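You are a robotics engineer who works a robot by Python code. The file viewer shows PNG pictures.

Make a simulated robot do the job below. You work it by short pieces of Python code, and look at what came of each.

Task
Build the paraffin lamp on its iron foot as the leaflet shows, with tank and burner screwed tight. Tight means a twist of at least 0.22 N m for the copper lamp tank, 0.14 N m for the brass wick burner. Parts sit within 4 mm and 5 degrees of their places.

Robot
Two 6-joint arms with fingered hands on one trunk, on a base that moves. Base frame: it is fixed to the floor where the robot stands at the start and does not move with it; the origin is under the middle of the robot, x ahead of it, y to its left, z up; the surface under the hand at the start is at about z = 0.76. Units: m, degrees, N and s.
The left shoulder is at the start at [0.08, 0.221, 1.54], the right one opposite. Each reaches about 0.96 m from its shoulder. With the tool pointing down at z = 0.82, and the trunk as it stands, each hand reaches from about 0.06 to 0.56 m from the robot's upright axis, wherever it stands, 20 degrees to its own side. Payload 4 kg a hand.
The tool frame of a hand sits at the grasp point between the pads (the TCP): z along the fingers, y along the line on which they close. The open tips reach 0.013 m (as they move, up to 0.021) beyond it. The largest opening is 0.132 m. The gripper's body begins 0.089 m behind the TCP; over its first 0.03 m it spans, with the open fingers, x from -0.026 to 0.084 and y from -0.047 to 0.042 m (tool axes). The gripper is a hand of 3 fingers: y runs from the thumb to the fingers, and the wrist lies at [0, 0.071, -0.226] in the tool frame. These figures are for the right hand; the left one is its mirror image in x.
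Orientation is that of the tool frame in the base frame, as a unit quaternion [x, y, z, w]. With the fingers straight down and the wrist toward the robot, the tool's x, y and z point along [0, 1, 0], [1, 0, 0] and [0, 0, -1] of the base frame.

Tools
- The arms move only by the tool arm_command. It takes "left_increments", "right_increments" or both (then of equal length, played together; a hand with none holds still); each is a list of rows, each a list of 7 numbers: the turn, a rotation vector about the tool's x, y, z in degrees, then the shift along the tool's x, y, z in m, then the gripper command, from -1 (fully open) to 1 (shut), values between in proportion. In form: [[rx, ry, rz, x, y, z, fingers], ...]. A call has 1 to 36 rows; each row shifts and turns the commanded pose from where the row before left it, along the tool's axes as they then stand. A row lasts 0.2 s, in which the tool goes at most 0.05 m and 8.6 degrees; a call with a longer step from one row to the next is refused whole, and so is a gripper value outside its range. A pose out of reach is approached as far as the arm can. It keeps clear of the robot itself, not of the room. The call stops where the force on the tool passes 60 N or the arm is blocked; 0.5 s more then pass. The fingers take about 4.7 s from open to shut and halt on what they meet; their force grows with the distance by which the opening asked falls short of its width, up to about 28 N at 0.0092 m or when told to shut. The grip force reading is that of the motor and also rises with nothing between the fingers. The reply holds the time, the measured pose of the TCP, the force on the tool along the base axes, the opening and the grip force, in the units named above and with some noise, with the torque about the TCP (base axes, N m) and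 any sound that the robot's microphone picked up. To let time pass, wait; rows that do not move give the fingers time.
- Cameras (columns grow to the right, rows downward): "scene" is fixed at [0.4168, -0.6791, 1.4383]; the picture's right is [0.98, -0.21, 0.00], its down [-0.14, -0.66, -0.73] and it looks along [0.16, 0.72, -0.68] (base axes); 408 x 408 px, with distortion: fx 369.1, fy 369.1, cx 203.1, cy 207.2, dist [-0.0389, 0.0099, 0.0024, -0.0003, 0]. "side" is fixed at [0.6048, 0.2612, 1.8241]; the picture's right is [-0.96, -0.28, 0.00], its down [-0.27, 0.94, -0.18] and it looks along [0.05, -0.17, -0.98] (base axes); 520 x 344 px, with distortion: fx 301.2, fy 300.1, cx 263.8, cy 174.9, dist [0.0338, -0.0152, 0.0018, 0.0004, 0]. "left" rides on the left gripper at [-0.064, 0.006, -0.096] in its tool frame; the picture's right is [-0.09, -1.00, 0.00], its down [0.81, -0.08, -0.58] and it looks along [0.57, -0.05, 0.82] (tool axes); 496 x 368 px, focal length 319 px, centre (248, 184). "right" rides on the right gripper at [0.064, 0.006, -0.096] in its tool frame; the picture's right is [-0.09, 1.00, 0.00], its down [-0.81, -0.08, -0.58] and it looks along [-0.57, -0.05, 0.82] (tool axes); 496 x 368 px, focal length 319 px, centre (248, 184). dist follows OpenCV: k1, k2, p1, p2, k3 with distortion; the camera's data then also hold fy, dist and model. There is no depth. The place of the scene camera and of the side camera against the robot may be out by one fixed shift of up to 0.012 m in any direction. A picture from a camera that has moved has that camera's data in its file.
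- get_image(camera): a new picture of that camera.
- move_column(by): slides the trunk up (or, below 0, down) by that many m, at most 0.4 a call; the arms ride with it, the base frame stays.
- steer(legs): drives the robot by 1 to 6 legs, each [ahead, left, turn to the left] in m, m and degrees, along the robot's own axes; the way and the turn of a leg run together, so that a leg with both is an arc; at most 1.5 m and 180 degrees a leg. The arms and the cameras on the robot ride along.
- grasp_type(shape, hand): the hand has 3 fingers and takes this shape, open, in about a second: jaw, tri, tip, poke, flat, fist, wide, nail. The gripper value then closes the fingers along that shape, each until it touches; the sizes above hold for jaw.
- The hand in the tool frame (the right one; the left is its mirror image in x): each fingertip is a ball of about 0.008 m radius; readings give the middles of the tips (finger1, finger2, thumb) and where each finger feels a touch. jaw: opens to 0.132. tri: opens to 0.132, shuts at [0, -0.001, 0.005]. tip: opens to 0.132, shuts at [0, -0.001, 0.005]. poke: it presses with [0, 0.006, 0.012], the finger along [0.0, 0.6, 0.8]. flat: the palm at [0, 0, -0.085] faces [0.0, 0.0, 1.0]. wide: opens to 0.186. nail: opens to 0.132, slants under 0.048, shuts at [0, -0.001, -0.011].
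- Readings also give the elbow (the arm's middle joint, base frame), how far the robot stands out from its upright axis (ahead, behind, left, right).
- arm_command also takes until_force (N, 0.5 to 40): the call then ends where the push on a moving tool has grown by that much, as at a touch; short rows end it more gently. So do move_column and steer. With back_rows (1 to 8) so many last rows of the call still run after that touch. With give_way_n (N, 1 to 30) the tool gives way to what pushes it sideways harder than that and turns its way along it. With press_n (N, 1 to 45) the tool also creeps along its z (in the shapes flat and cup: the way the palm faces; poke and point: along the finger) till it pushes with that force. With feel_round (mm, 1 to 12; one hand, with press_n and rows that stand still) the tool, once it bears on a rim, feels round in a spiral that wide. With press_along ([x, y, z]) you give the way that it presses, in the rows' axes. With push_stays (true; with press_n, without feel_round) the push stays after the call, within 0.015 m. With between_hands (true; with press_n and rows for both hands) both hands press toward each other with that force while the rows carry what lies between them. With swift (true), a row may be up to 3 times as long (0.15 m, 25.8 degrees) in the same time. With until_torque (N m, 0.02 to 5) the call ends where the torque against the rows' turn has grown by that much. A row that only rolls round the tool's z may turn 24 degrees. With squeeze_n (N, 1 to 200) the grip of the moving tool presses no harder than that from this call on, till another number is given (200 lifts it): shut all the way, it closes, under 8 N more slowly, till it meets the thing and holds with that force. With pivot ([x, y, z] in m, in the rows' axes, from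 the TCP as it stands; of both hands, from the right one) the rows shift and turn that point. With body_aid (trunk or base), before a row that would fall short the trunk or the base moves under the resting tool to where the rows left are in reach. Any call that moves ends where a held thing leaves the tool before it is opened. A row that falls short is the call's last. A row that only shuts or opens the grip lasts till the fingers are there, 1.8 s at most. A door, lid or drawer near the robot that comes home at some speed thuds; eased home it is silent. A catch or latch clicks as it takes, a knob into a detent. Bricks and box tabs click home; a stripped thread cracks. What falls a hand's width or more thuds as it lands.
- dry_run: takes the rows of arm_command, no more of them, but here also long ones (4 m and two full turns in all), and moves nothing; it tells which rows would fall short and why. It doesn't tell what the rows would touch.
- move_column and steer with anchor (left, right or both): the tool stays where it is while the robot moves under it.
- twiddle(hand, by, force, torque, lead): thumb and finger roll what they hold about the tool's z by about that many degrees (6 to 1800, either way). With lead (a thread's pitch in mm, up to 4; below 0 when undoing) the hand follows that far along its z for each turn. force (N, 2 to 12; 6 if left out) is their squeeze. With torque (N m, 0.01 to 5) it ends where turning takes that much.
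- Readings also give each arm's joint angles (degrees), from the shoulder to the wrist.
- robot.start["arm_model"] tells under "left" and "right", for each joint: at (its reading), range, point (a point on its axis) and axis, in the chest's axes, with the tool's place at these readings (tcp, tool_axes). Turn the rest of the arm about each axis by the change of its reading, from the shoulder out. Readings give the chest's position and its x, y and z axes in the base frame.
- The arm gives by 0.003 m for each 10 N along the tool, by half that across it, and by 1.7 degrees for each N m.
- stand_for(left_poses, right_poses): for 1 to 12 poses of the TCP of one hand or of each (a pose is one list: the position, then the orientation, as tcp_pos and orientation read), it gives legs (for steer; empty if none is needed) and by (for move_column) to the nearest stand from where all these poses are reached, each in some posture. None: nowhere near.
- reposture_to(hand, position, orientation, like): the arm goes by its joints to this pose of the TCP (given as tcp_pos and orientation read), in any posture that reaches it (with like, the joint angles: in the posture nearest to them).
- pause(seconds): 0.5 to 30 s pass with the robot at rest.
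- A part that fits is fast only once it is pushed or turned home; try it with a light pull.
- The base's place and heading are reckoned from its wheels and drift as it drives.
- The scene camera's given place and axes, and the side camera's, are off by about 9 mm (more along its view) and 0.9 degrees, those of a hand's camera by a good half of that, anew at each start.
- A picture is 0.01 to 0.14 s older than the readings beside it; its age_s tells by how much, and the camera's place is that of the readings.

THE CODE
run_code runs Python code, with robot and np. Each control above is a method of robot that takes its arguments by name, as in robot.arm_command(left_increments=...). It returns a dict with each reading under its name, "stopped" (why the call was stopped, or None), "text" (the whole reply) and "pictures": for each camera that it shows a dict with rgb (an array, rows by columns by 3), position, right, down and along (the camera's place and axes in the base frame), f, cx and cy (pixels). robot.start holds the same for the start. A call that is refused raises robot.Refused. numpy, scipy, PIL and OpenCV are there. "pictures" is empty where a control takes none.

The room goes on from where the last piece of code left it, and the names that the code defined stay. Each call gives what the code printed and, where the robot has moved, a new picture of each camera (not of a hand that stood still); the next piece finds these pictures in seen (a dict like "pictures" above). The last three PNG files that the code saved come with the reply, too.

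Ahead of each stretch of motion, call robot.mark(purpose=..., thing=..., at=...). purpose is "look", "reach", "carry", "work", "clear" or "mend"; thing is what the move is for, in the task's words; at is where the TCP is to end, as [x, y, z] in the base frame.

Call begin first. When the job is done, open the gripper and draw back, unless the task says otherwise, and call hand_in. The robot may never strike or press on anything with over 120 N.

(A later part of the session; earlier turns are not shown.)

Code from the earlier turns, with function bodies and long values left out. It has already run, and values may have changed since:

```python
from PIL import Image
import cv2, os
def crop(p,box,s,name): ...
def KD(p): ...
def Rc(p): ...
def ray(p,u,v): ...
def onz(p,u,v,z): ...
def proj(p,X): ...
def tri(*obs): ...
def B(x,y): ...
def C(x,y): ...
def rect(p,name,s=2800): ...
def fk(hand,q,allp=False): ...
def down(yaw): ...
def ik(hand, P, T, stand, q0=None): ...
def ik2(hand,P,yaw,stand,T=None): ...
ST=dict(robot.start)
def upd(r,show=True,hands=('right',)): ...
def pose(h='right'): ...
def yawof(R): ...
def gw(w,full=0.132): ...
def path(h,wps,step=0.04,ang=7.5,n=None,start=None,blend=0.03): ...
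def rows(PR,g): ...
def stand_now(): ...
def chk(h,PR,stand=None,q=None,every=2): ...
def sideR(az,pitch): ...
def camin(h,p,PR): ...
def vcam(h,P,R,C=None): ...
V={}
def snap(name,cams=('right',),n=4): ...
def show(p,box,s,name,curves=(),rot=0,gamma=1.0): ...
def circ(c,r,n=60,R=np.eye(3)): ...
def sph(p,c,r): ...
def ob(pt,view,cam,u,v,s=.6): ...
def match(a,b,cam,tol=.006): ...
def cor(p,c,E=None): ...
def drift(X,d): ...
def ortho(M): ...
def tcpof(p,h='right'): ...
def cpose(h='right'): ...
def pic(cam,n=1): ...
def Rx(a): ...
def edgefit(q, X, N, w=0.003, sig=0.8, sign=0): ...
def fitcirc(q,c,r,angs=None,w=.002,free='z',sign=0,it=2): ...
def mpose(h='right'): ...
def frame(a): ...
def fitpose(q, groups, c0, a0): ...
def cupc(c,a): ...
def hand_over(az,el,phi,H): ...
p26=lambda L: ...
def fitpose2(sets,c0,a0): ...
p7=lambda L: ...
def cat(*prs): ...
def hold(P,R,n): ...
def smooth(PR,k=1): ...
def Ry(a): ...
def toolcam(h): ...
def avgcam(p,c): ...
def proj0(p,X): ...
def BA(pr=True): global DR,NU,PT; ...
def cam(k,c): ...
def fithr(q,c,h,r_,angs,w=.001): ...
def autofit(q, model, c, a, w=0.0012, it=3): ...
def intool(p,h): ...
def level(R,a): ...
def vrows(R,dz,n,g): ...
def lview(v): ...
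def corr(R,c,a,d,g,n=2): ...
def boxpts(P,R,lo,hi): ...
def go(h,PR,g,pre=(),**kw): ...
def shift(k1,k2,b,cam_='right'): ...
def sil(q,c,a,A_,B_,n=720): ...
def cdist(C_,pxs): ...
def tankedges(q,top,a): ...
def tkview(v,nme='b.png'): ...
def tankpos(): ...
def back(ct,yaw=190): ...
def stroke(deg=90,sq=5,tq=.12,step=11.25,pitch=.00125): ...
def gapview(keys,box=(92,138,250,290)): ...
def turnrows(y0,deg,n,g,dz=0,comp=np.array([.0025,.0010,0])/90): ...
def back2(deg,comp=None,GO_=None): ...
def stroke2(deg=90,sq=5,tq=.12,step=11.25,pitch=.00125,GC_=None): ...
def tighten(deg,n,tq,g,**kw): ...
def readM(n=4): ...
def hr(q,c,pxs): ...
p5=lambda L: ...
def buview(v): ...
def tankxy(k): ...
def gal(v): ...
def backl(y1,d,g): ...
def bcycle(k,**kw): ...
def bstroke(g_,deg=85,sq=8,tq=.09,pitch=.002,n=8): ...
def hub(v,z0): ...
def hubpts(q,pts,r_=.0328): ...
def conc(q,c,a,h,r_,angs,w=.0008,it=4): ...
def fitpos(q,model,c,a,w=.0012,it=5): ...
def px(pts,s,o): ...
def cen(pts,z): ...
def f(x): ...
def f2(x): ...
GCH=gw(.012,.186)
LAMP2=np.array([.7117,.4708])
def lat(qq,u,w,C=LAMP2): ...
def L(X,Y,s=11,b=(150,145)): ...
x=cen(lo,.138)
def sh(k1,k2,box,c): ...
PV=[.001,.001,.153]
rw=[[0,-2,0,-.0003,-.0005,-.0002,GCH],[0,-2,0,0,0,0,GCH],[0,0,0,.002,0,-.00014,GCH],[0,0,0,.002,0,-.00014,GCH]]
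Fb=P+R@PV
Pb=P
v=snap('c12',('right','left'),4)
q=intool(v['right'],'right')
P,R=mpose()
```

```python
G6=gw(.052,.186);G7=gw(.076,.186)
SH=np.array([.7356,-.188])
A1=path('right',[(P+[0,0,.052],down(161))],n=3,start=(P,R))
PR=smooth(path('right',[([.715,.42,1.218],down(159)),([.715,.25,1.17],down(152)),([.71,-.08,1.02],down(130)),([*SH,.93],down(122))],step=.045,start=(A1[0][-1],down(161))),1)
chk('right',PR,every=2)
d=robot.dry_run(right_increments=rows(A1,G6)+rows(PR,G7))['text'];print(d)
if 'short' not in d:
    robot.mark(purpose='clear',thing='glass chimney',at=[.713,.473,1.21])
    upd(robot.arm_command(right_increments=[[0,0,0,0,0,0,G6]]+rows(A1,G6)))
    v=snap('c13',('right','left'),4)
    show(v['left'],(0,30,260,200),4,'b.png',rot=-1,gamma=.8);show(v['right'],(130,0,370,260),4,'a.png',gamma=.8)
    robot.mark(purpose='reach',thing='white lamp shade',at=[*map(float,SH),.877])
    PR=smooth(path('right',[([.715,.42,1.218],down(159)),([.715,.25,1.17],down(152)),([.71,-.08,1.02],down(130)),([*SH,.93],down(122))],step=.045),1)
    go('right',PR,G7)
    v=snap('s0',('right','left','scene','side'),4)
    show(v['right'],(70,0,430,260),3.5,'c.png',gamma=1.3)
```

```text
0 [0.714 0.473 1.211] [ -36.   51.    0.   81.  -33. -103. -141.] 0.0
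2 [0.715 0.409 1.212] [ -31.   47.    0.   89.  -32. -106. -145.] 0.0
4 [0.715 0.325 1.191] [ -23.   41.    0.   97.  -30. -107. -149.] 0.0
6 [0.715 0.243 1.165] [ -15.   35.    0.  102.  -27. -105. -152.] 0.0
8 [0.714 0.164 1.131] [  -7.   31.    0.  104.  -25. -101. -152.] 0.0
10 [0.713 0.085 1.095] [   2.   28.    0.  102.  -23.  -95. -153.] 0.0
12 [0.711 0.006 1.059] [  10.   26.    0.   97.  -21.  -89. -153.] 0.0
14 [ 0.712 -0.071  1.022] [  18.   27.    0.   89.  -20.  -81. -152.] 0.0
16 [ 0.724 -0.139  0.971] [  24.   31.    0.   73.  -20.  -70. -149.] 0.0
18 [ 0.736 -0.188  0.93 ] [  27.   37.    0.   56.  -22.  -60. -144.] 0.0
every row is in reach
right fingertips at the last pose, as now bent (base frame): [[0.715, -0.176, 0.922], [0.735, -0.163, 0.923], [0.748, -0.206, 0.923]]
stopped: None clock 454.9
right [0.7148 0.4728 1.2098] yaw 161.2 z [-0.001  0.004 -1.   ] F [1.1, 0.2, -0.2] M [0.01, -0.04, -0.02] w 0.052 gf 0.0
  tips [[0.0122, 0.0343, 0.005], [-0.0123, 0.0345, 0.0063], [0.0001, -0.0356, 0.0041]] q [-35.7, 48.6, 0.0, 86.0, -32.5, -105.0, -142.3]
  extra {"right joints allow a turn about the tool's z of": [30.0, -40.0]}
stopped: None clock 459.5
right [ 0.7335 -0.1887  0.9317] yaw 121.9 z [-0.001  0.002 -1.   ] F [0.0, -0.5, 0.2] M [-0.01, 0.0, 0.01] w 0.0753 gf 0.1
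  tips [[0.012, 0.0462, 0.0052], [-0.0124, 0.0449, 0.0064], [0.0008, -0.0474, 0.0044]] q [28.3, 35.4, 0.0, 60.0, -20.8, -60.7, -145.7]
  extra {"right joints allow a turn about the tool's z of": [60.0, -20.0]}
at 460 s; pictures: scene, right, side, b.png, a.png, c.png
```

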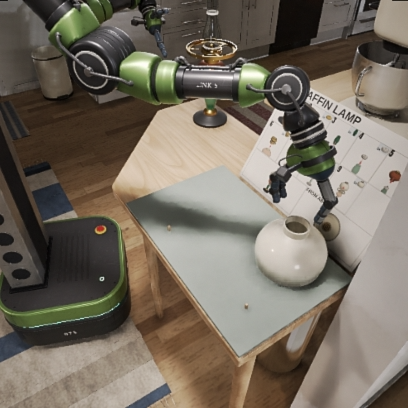

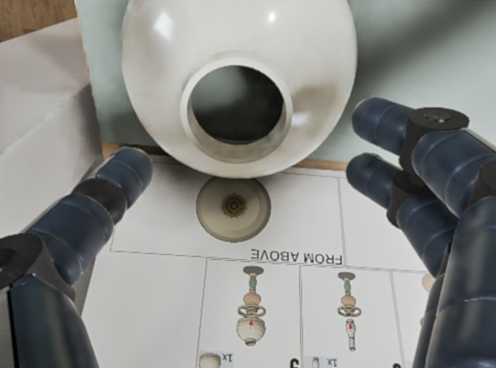

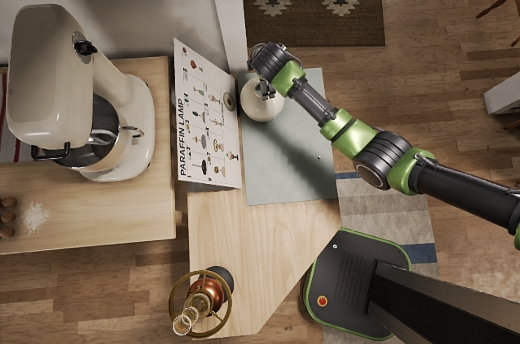

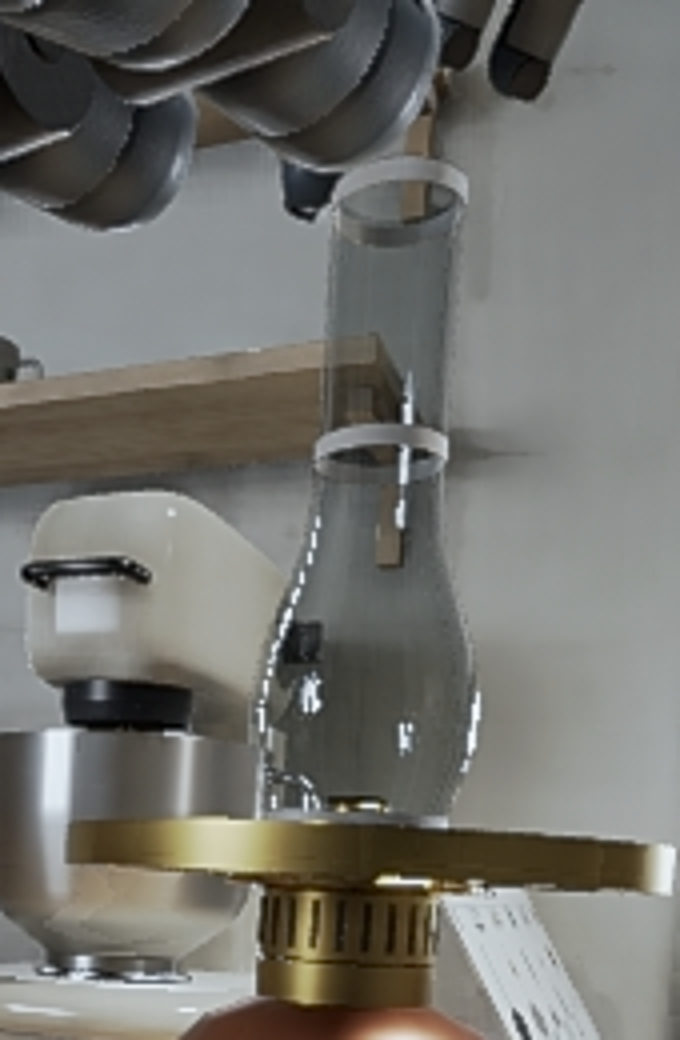

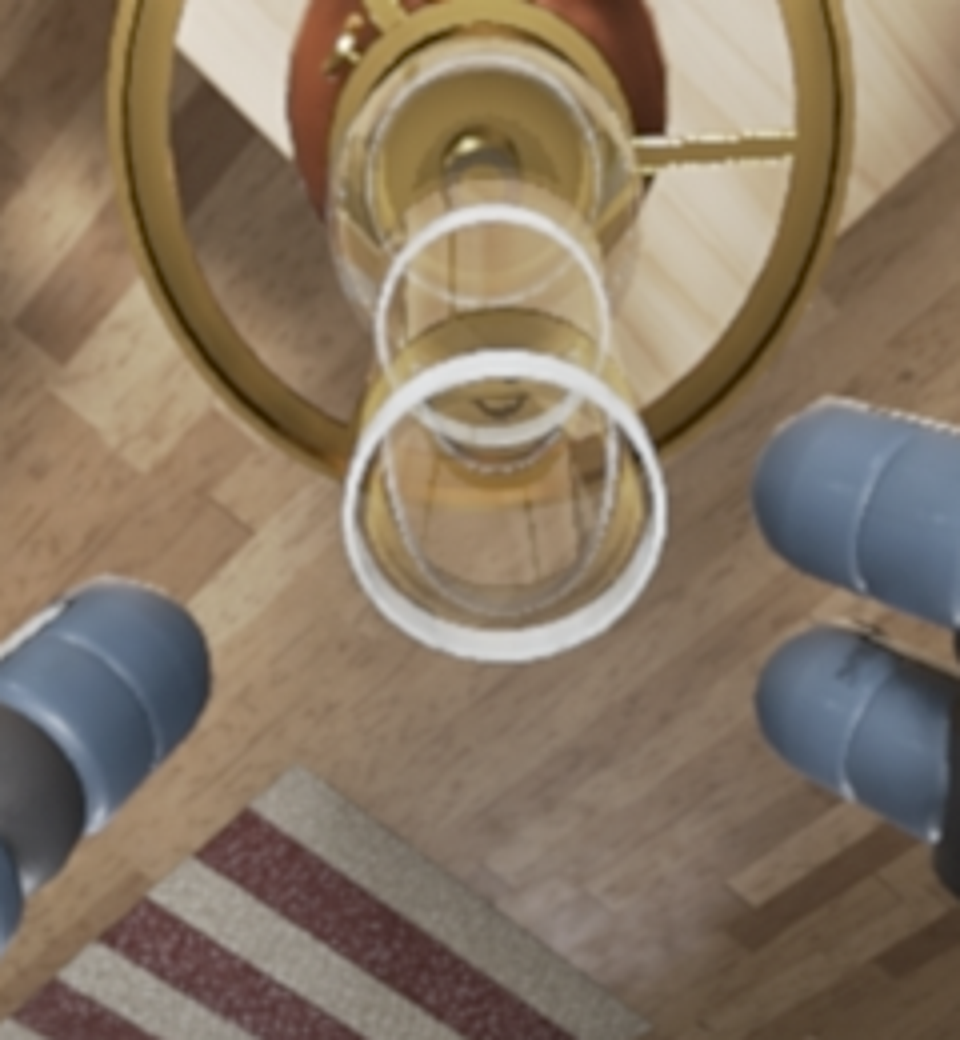

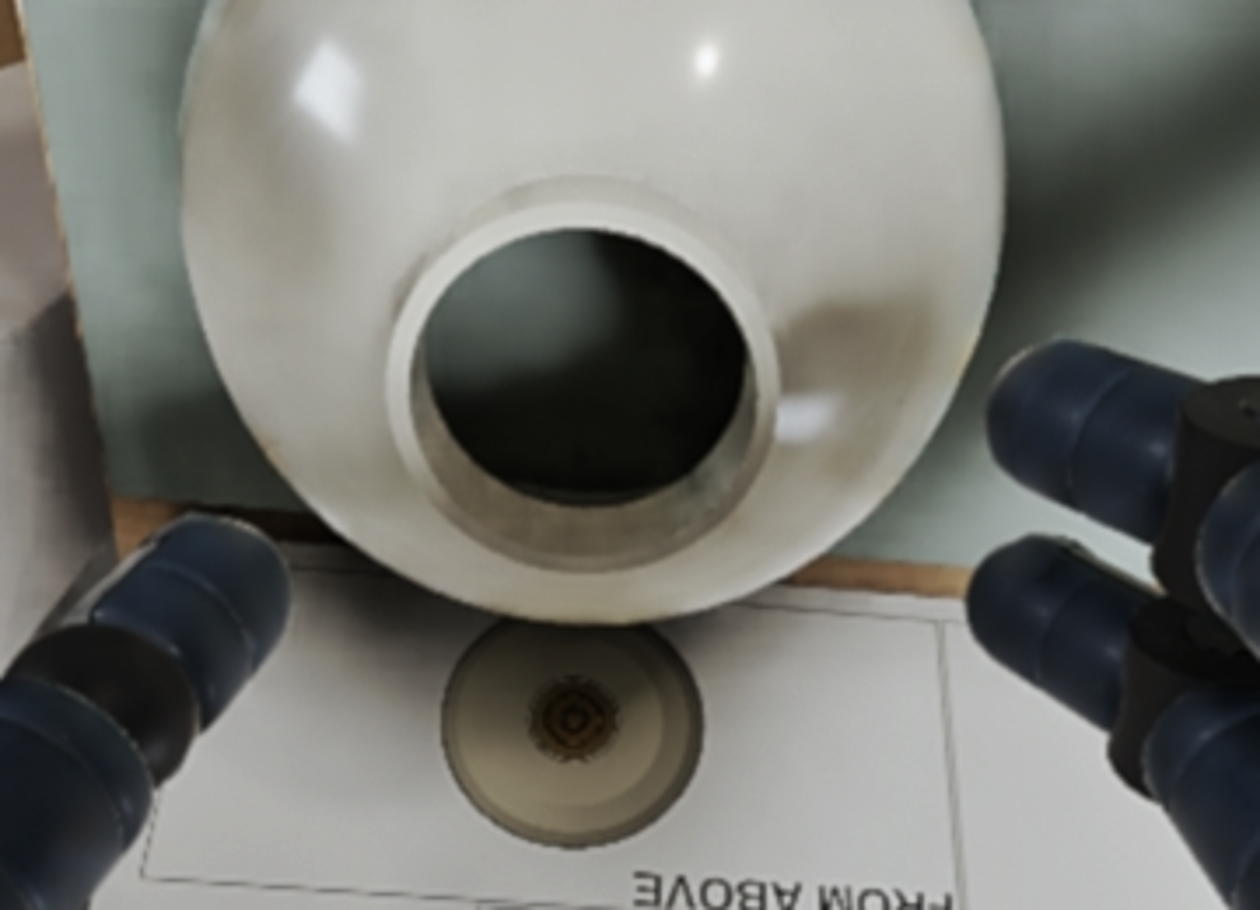

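```python
q=intool(v['right'],'right');P,R=mpose();up=R.T@[0,0,1.]
ni=px([(411,385),(757,375),(585,227),(585,572)],3.5,(70,0));no=px([(386,385),(780,385),(583,201)],3.5,(70,0))
qc=cam('s0','scene');qs=cam('r5','side')
for z in (.876,.88,.884):
    x=cen(ni,P[2]-z);print(z,x,cen(no,P[2]-z),P+R@[x[0],x[1],P[2]-z])
z=.88;x=cen(ni,P[2]-z);b=P+R@[x[0],x[1],P[2]-z]
show(qc,(245,205,345,295),10,'a.png',[circ([b[0],b[1],z_],r_) for z_,r_ in [(.88,.028),(.865,.028),(.768,.0735)]],gamma=1.5)
c=np.array([x[0],x[1],P[2]-z])
print('inner bottom',conc(q,c,up,-.016,x[2],np.arange(110,251,5),w=.002))
show(q,(160,35,320,185),6,'b.png',[circ(c+h*up,r_) for h,r_ in [(0,x[2]),(0,.0285),(-.013,.0285)]],gamma=1.6)
Ps0,Rs0,qs0,ni0=P,R,q,ni
```

```text
0.876 [-0.0046 -0.0069  0.0263] [-0.0029 -0.0069  0.0288] [ 0.741  -0.1923  0.876 ]
0.88 [-0.0029 -0.0065  0.0256] [-0.0012 -0.0066  0.028 ] [ 0.7394 -0.193   0.88  ]
0.884 [-0.0011 -0.0062  0.0249] [ 0.0004 -0.0063  0.0273] [ 0.7378 -0.1937  0.884 ]
inner bottom (np.float64(-0.018418057484122737), np.float64(0.024583892654888993), np.float64(0.00013978399153029286))
at 460 s; pictures: a.png, b.png
```

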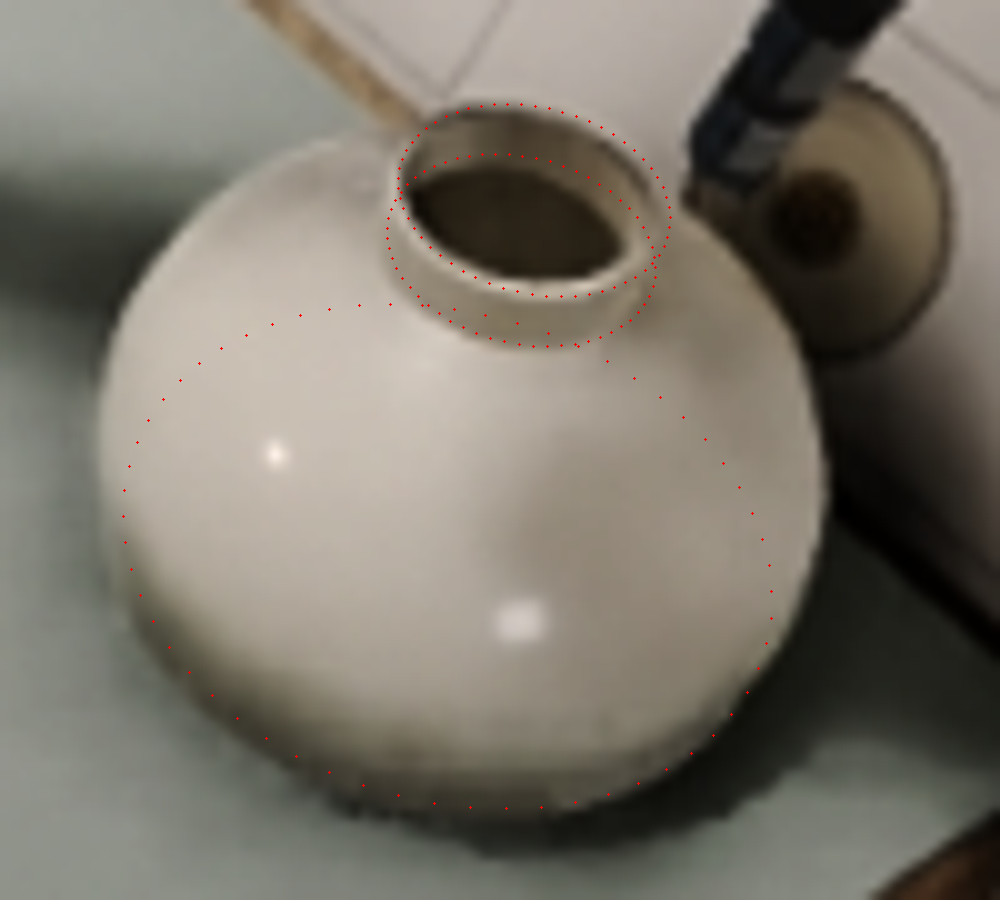

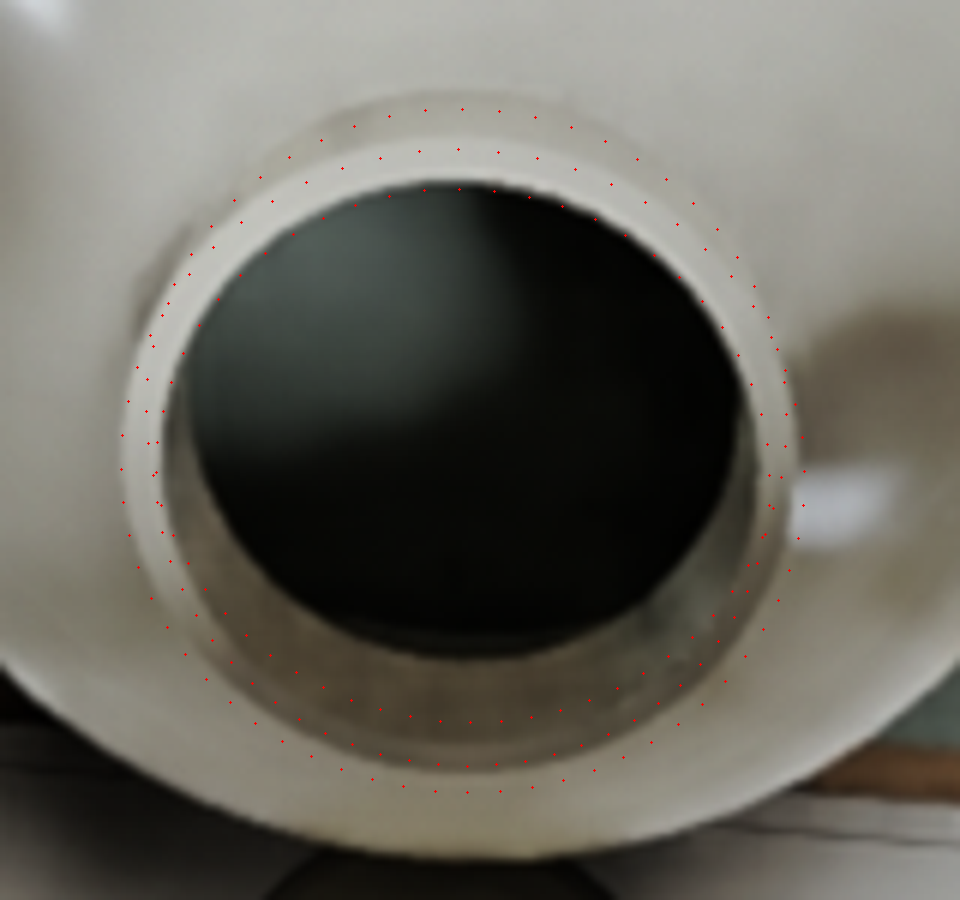

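```python
G8=gw(.066,.186)
T=P+R@[-.0012,-.0072,P[2]-.880]
go('right',path('right',[(P+R@[-.0012,-.0072,.025],down(122)),(T,down(122))],n=5,start=(P,R)),G8)
v=snap('s1',('right','scene'),4);q=intool(v['right'],'right');P,R=mpose();up=R.T@[0,0,1.]
c=R.T@(Ps0+Rs0@[-.0012,-.0066,Ps0[2]-.88]-P);print(c)
show(q,(110,30,400,260),4,'a.png',[circ(c+h*up,r_) for h,r_ in [(0,.0248),(0,.028)]],gamma=1.4)
show(v['scene'],(255,175,345,265),9,'b.png',gamma=1.1)
```

```text
stopped: None clock 461.8
right [ 0.7397 -0.1944  0.8796] yaw 121.9 z [-0.002 -0.001 -1.   ] F [0.2, 0.5, -0.1] M [0.04, -0.01, 0.01] w 0.0656 gf 0.0
  tips [[0.0119, 0.0409, 0.0054], [-0.0113, 0.041, 0.0059], [-0.0002, -0.0426, 0.0049]] q [28.5, 38.6, 0.0, 45.6, -23.6, -50.3, -140.7]
  extra {"right joints allow a turn about the tool's z of": [30.0, -20.0]}
[ 0.0012  0.0011 -0.0008]
at 462 s; pictures: scene, right, side, a.png, b.png
```

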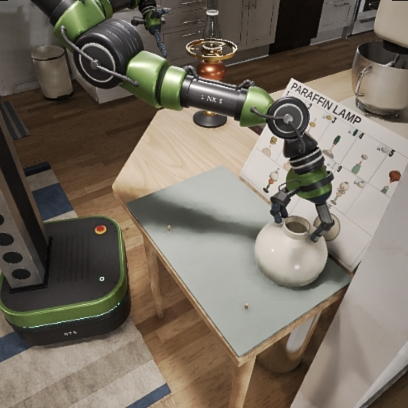

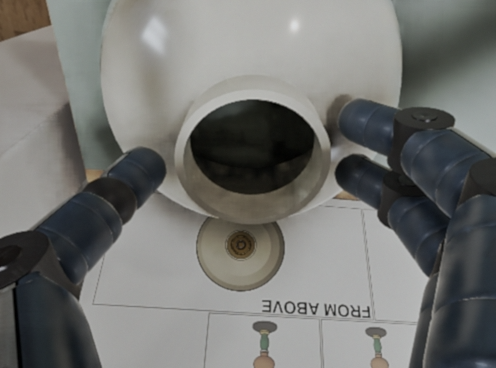

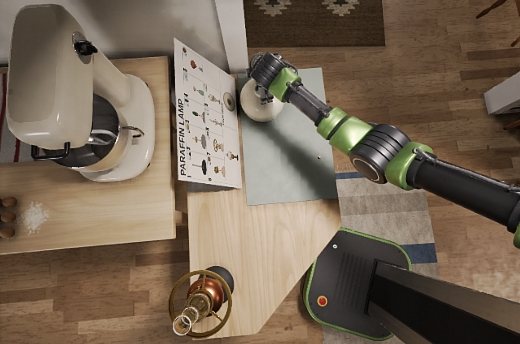

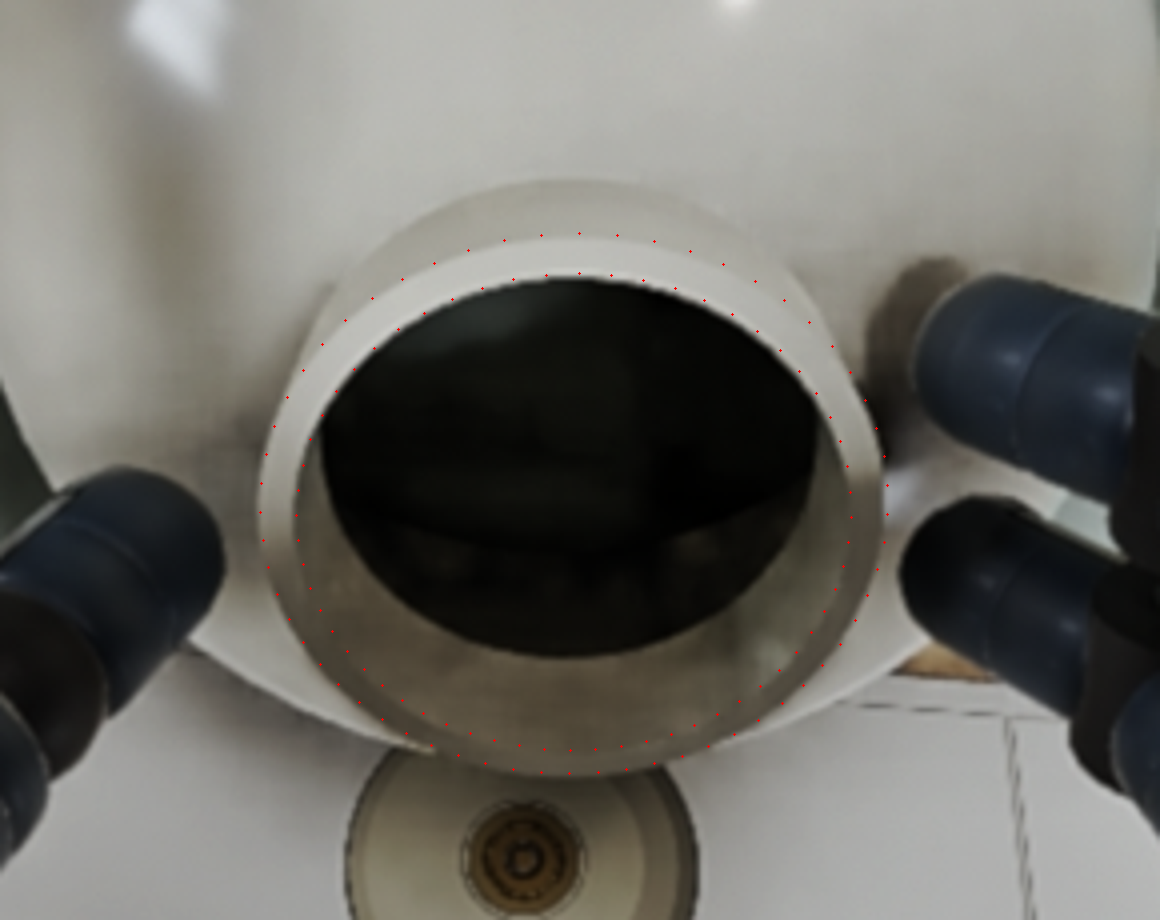

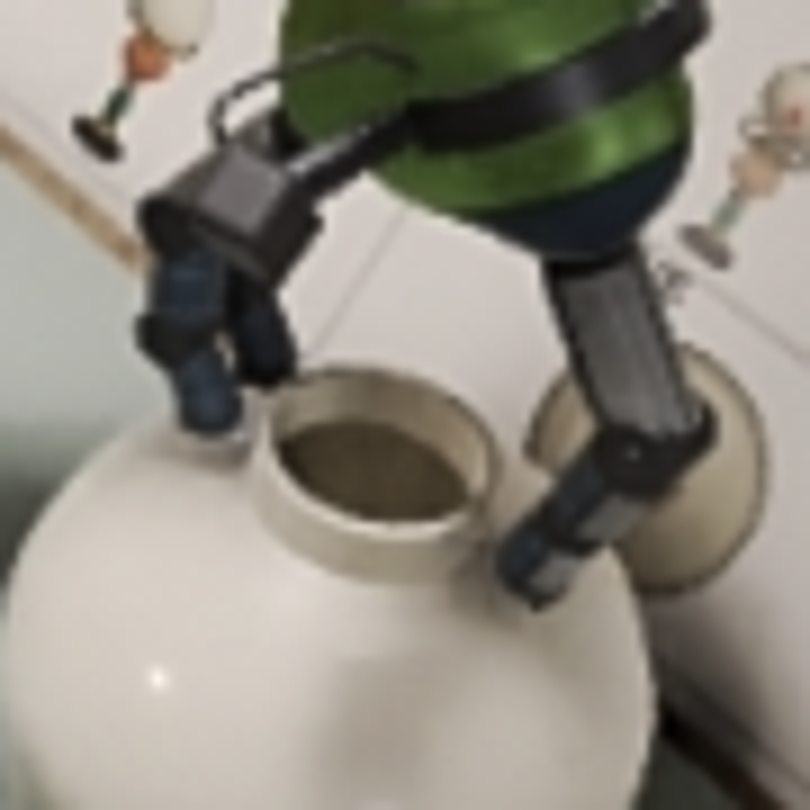

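```python
GSH=gw(.034,.186)
r=upd(robot.arm_command(right_increments=[[0,0,0,.0006,0,.001,GSH],[0,0,0,0,0,0,GSH]],squeeze_n=14))
v=snap('s2',('right',),3);P2,R2=mpose()
if ST['right_width']>.044 and ST['right_grip_force']>7:
    robot.mark(purpose='carry',thing='white lamp shade',at=[.712,.471,1.121])
    R=pose()[1]
    r=upd(robot.arm_command(right_increments=vrows(R,.003,1,GSH)+vrows(R,.007,2,GSH)))
v=snap('s3',('right','scene'),3)
def neck(v,c,a,free=False):
    q=intool(v['right'],'right');M=[(0,.0248,np.arange(-60,61,5)),(NB[0],NB[1],np.arange(105,256,5))]
    return autofit(q,M,c,a,w=.001,it=5) if free else fitpos(q,M,c,a,w=.001,it=5)
q1=intool(V['s1']['right'],'right');c1=np.array([.0008,.0009,-.0008]);NB=conc(q1,c1,up,-.0184,.0246,np.arange(105,256,5),w=.0015);print(NB)
for k in ('s1','s2','s3'): print(k,neck(V[k],c1,up),neck(V[k],c1,up,True))
Image.fromarray(np.vstack([cv2.resize(V[k]['right']['rgb'][0:240,80:430],None,fx=3,fy=3,interpolation=cv2.INTER_CUBIC) for k in ['s2','s3']])).save('a.png')
```

```text
stopped: None clock 462.7
right [ 0.7381 -0.1935  0.8782] yaw 121.9 z [-0.002 -0.001 -1.   ] F [1.3, 0.3, -0.3] M [0.09, 0.01, -0.01] w 0.0483 gf 14.4
  tips [[0.0122, 0.0321, 0.0045], [-0.0118, 0.0312, 0.0053], [-0.0007, -0.0322, 0.0035]] q [28.5, 38.3, 0.0, 46.0, -23.5, -50.4, -140.9]
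  extra {'right_touch': [[0.011, 0.0266, 0.0051], [-0.0094, 0.0264, 0.0047], [0.001, -0.0269, 0.0027]], "right joints allow a turn about the tool's z of": [30.0, -20.0]}
stopped: None clock 463.8
right [ 0.7382 -0.1941  0.8952] yaw 121.9 z [-0.001  0.002 -1.   ] F [-0.1, -0.7, -2.6] M [0.0, -0.07, -0.01] w 0.0482 gf 13.9
  tips [[0.0122, 0.0321, 0.0045], [-0.0118, 0.0306, 0.0052], [-0.0007, -0.0322, 0.0035]] q [28.5, 37.4, 0.0, 50.4, -22.4, -53.6, -142.7]
  extra {'right_touch': [[0.0108, 0.0275, 0.0054], [-0.0087, 0.0261, 0.0047], [0.0016, -0.0261, 0.0027]], "right joints allow a turn about the tool's z of": [40.0, -20.0]}
(np.float64(-0.01632915207019936), np.float64(0.024923241487612494), np.float64(6.940628306218583e-05))
s1 (array([ 0.0007,  0.0008, -0.0007]), 4.0034637006428064e-05) (array([ 0.0007,  0.0008, -0.0007]), array([ 0.0025, -0.0027, -1.    ]), 3.9932367021476914e-05)
s2 (array([ 0.0004,  0.0006, -0.0015]), 4.991031404707677e-05) (array([ 0.0005,  0.0006, -0.0017]), array([-0.0005, -0.0014, -1.    ]), 6.441115281773276e-05)
s3 (array([ 0.001 ,  0.0007, -0.0026]), 6.91134521762695e-05) (array([ 0.0006,  0.0007, -0.0015]), array([ 0.0186,  0.0038, -0.9998]), 3.7464489060990563e-05)
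at 464 s; pictures: scene, right, side, a.png
```

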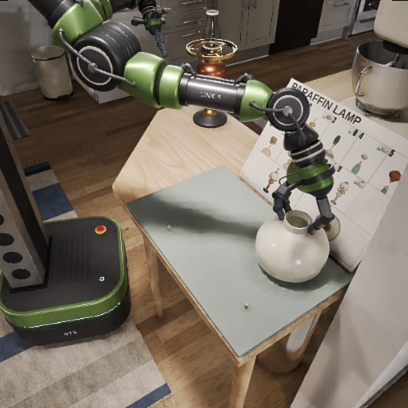

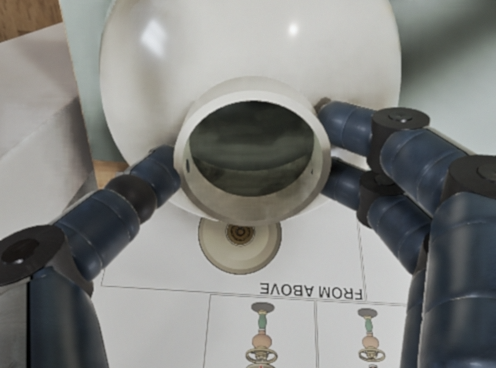

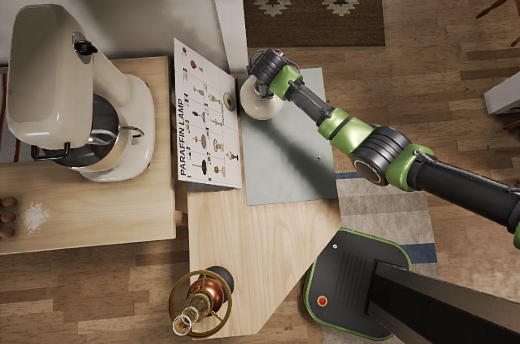

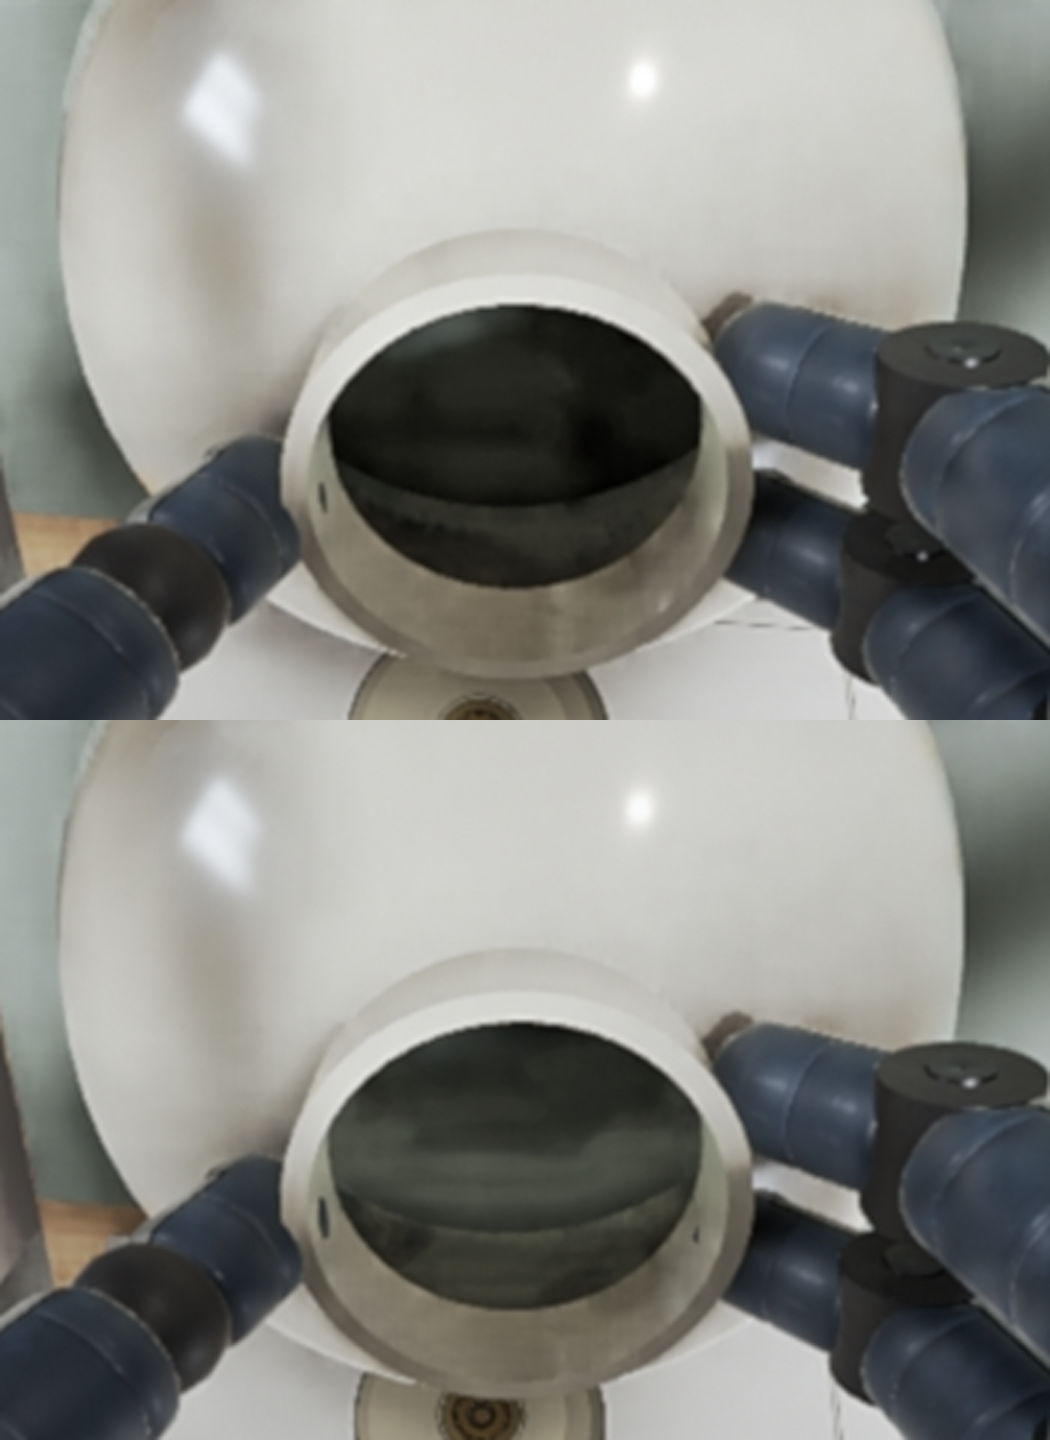

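```python
cS,aS,_=neck(V['s3'],c1,up,True)
q13=intool(V['c13']['right'],'right');P13,R13=V['c13']['right']['tcp']
t13=px([(341,512),(669,502),(505,364),(503,646)],4,(130,0));x=cen(t13,P13[2]-1.1795);CT=P13+R13@[x[0],x[1],P13[2]-1.1795];print('chimney top',CT,x)
LT=np.array([.7118,.4708])
def RS(y): return level(down(y),aS)
PR=smooth(path('right',[([.725,-.18,.97],RS(124)),([.71,-.05,1.12],RS(134)),([.755,.22,1.30],RS(157)),([.755,.33,1.322],RS(165)),([*LT,1.322],RS(172))],step=.03),2)
chk('right',PR,every=2)
print([(float(round(np.linalg.norm(p[:2]-LAMP2),3)),float(round(p[2]-.111,3))) for p in PR[0]])
print(len(PR[0]),robot.dry_run(right_increments=rows(PR,GSH))['text'])
```

```text
chimney top [0.7119 0.473  1.1795] [0.0009 0.0028 0.0174]
0 [ 0.738 -0.194  0.895] [  28.   40.    0.   46.  -24.  -52. -141.] 0.0
2 [ 0.731 -0.185  0.939] [  27.   36.    0.   59.  -22.  -62. -146.] 0.0
4 [ 0.723 -0.161  0.99 ] [  25.   34.    0.   72.  -20.  -71. -151.] 0.0
6 [ 0.718 -0.124  1.035] [  22.   32.    0.   83.  -19.  -80. -154.] 0.0
8 [ 0.714 -0.085  1.08 ] [  19.   32.    0.   91.  -19.  -88. -156.] 0.0
10 [ 0.713 -0.043  1.122] [  15.   33.    0.   97.  -19.  -95. -158.] 0.0
12 [0.719 0.004 1.156] [  10.   35.    0.  100.  -20. -100. -160.] 0.0
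14 [0.727 0.054 1.189] [   5.   39.    0.  101.  -21. -104. -161.] 0.0
16 [0.735 0.103 1.222] [   0.   42.    0.  101.  -22. -107. -161.] 0.0
18 [0.744 0.152 1.254] [  -5.   47.    0.   99.  -23. -110. -162.] 0.0
20 [0.751 0.201 1.286] [  -9.   51.    0.   96.  -23. -111. -162.] 0.0
22 [0.755 0.256 1.307] [ -15.   55.    0.   92.  -24. -112. -162.] 0.0
24 [0.753 0.314 1.318] [ -20.   58.    0.   89.  -25. -111. -161.] 0.0
26 [0.742 0.371 1.322] [ -25.   59.    0.   86.  -26. -111. -159.] 0.0
28 [0.725 0.427 1.322] [ -31.   60.    0.   84.  -27. -110. -157.] 0.0
30 [0.712 0.471 1.322] [ -35.   61.    0.   81.  -28. -109. -155.] 0.0
[(0.665, 0.784), (0.662, 0.804), (0.656, 0.828), (0.647, 0.854), (0.632, 0.879), (0.614, 0.902), (0.594, 0.924), (0.575, 0.947), (0.555, 0.969), (0.535, 0.991), (0.514, 1.011), (0.491, 1.029), (0.466, 1.045), (0.442, 1.062), (0.418, 1.078), (0.393, 1.094), (0.369, 1.111), (0.345, 1.127), (0.321, 1.143), (0.297, 1.16), (0.272, 1.175), (0.247, 1.187), (0.219, 1.196), (0.191, 1.202), (0.162, 1.207), (0.134, 1.21), (0.104, 1.211), (0.074, 1.211), (0.046, 1.211), (0.02, 1.211), (0.0, 1.211)]
31 every row is in reach
right fingertips at the last pose, as now bent (base frame): [[0.676, 0.465, 1.315], [0.682, 0.488, 1.315], [0.743, 0.468, 1.317]]
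at 464 s; pictures: scene, side
```

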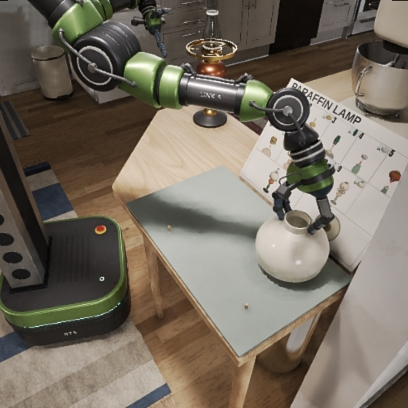

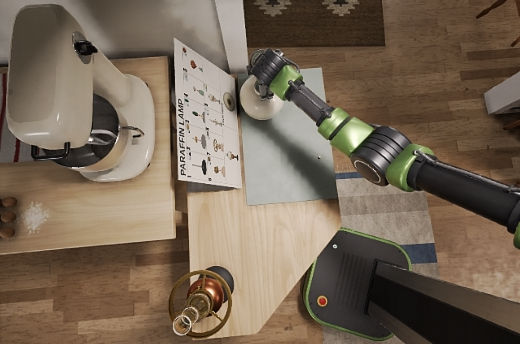

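```python
go('right',PR,GSH)
v=snap('s4',('right','left','scene','side'),4)
print(neck(v,cS,aS,True))
P,R=mpose();b=P+R@(cS-.112*aS);print(P+R@cS,b,R@aS)
show(lview(v),(0,0,260,230),4,'a.png',[circ(b,.074,90),circ([*LAMP2,1.1795],.018)],rot=-1,gamma=.8)
```

```text
stopped: None clock 470.3
right [0.7117 0.4738 1.3205] yaw 171.9 z [-0.007 -0.025 -1.   ] F [0.9, 0.5, -2.1] M [-0.01, -0.03, -0.03] w 0.0482 gf 14.3
  tips [[0.0122, 0.0321, 0.0045], [-0.0118, 0.0306, 0.0052], [-0.0007, -0.0322, 0.0035]] q [-35.6, 59.5, 0.0, 85.9, -29.2, -111.5, -156.0]
  extra {'right_touch': [[0.0113, 0.0274, 0.0052], [-0.0094, 0.0261, 0.005], [0.0013, -0.0263, 0.0025]], "right joints allow a turn about the tool's z of": [20.0, -20.0]}
(array([ 0.0009,  0.0007, -0.0021]), array([ 0.0151,  0.0085, -0.9998]), 3.572866152278843e-05)
[0.7107 0.4737 1.3219] [0.7106 0.4728 1.2099] [0.0012 0.0079 1.    ]
at 470 s; pictures: scene, right, side, a.png
```

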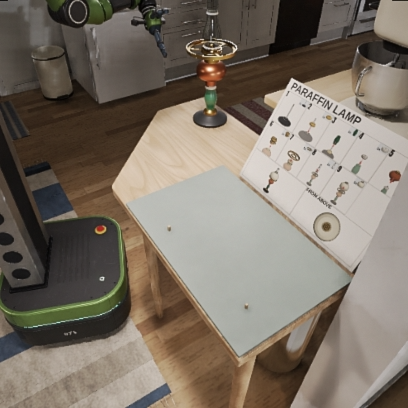

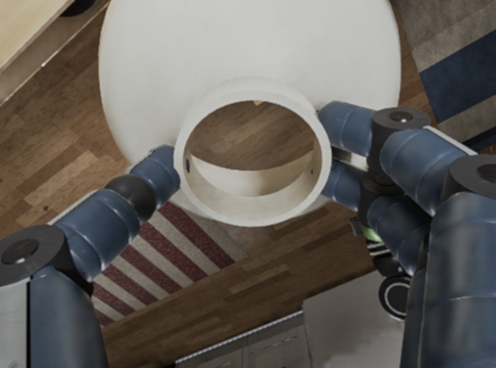

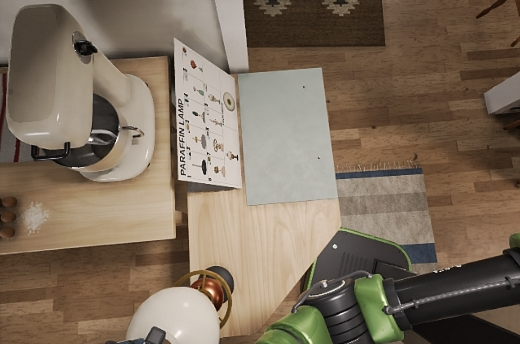

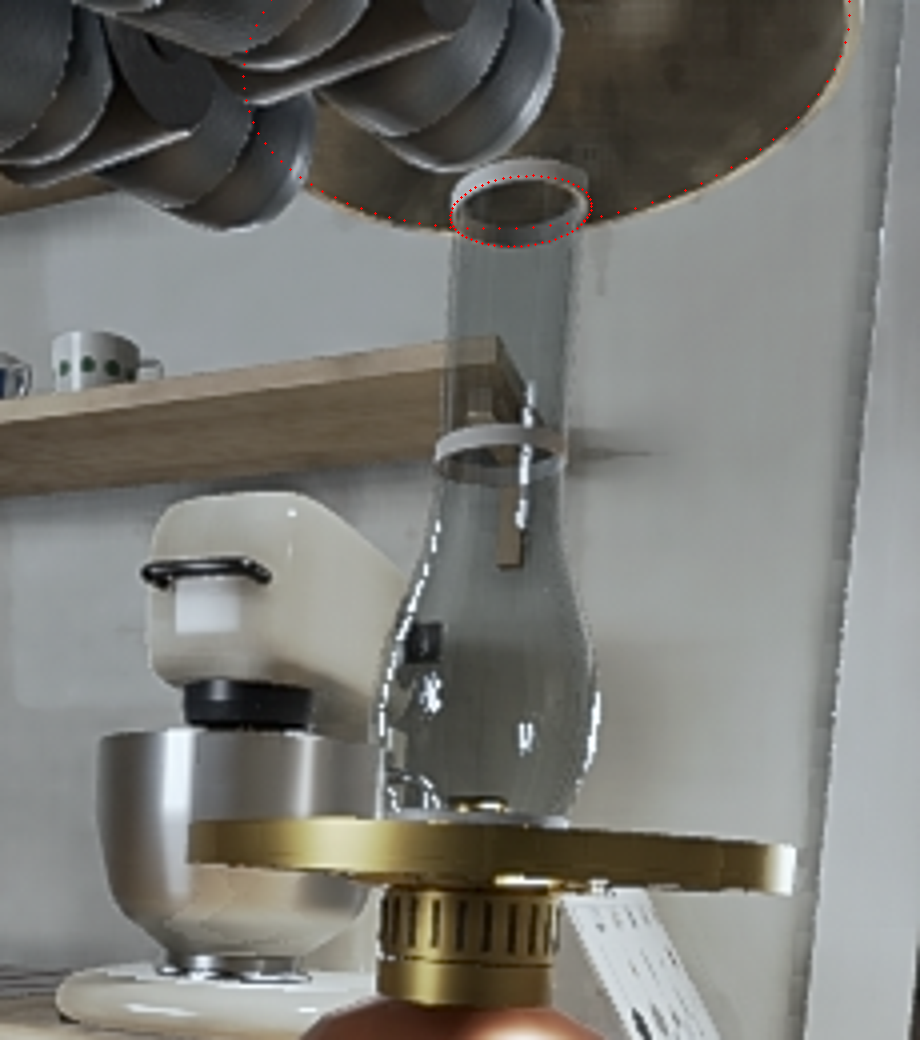

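```python
cS,aS,_=neck(v,cS,aS,True)
rw,RT=corr(R,cS,aS,np.array([.7119,.4725,1.211])-(P+R@cS),GSH,n=8)
upd(robot.arm_command(right_increments=rw))
v=snap('s5',('right','left'),4);q=intool(v['right'],'right')
print(neck(v,cS,aS,True))
P,R=mpose();b=P+R@(cS-.112*aS);print(P+R@cS,b,R@aS);up=R.T@[0,0,1.]
ct=R.T@(CT-P)
show(lview(v),(0,0,260,230),4,'a.png',[circ(b,.074,90)],rot=-1,gamma=.8)
show(q,(160,70,350,240),5,'b.png',[circ(ct,.0174,60,frame(up))],gamma=.9)
```

```text
stopped: None clock 472.9
right [0.7118 0.4729 1.2075] yaw 172.0 z [-0.009 -0.011 -1.   ] F [0.7, -0.1, -3.8] M [0.0, -0.01, 0.0] w 0.0482 gf 14.4
  tips [[0.0122, 0.0321, 0.0045], [-0.0118, 0.0306, 0.0052], [-0.0007, -0.0322, 0.0035]] q [-35.2, 47.3, 0.0, 88.1, -26.8, -102.4, -150.7]
  extra {'right_touch': [[0.0111, 0.0271, 0.005], [-0.0085, 0.0254, 0.0053], [0.0014, -0.0264, 0.0029]], "right joints allow a turn about the tool's z of": [40.0, -20.0]}
(array([ 0.0008,  0.0007, -0.0019]), array([ 0.0164,  0.0114, -0.9998]), 4.945118821106376e-05)
[0.711  0.4721 1.2095] [0.7112 0.4725 1.0975] [-0.0011 -0.0042  1.    ]
at 473 s; pictures: scene, right, side, a.png, b.png
```

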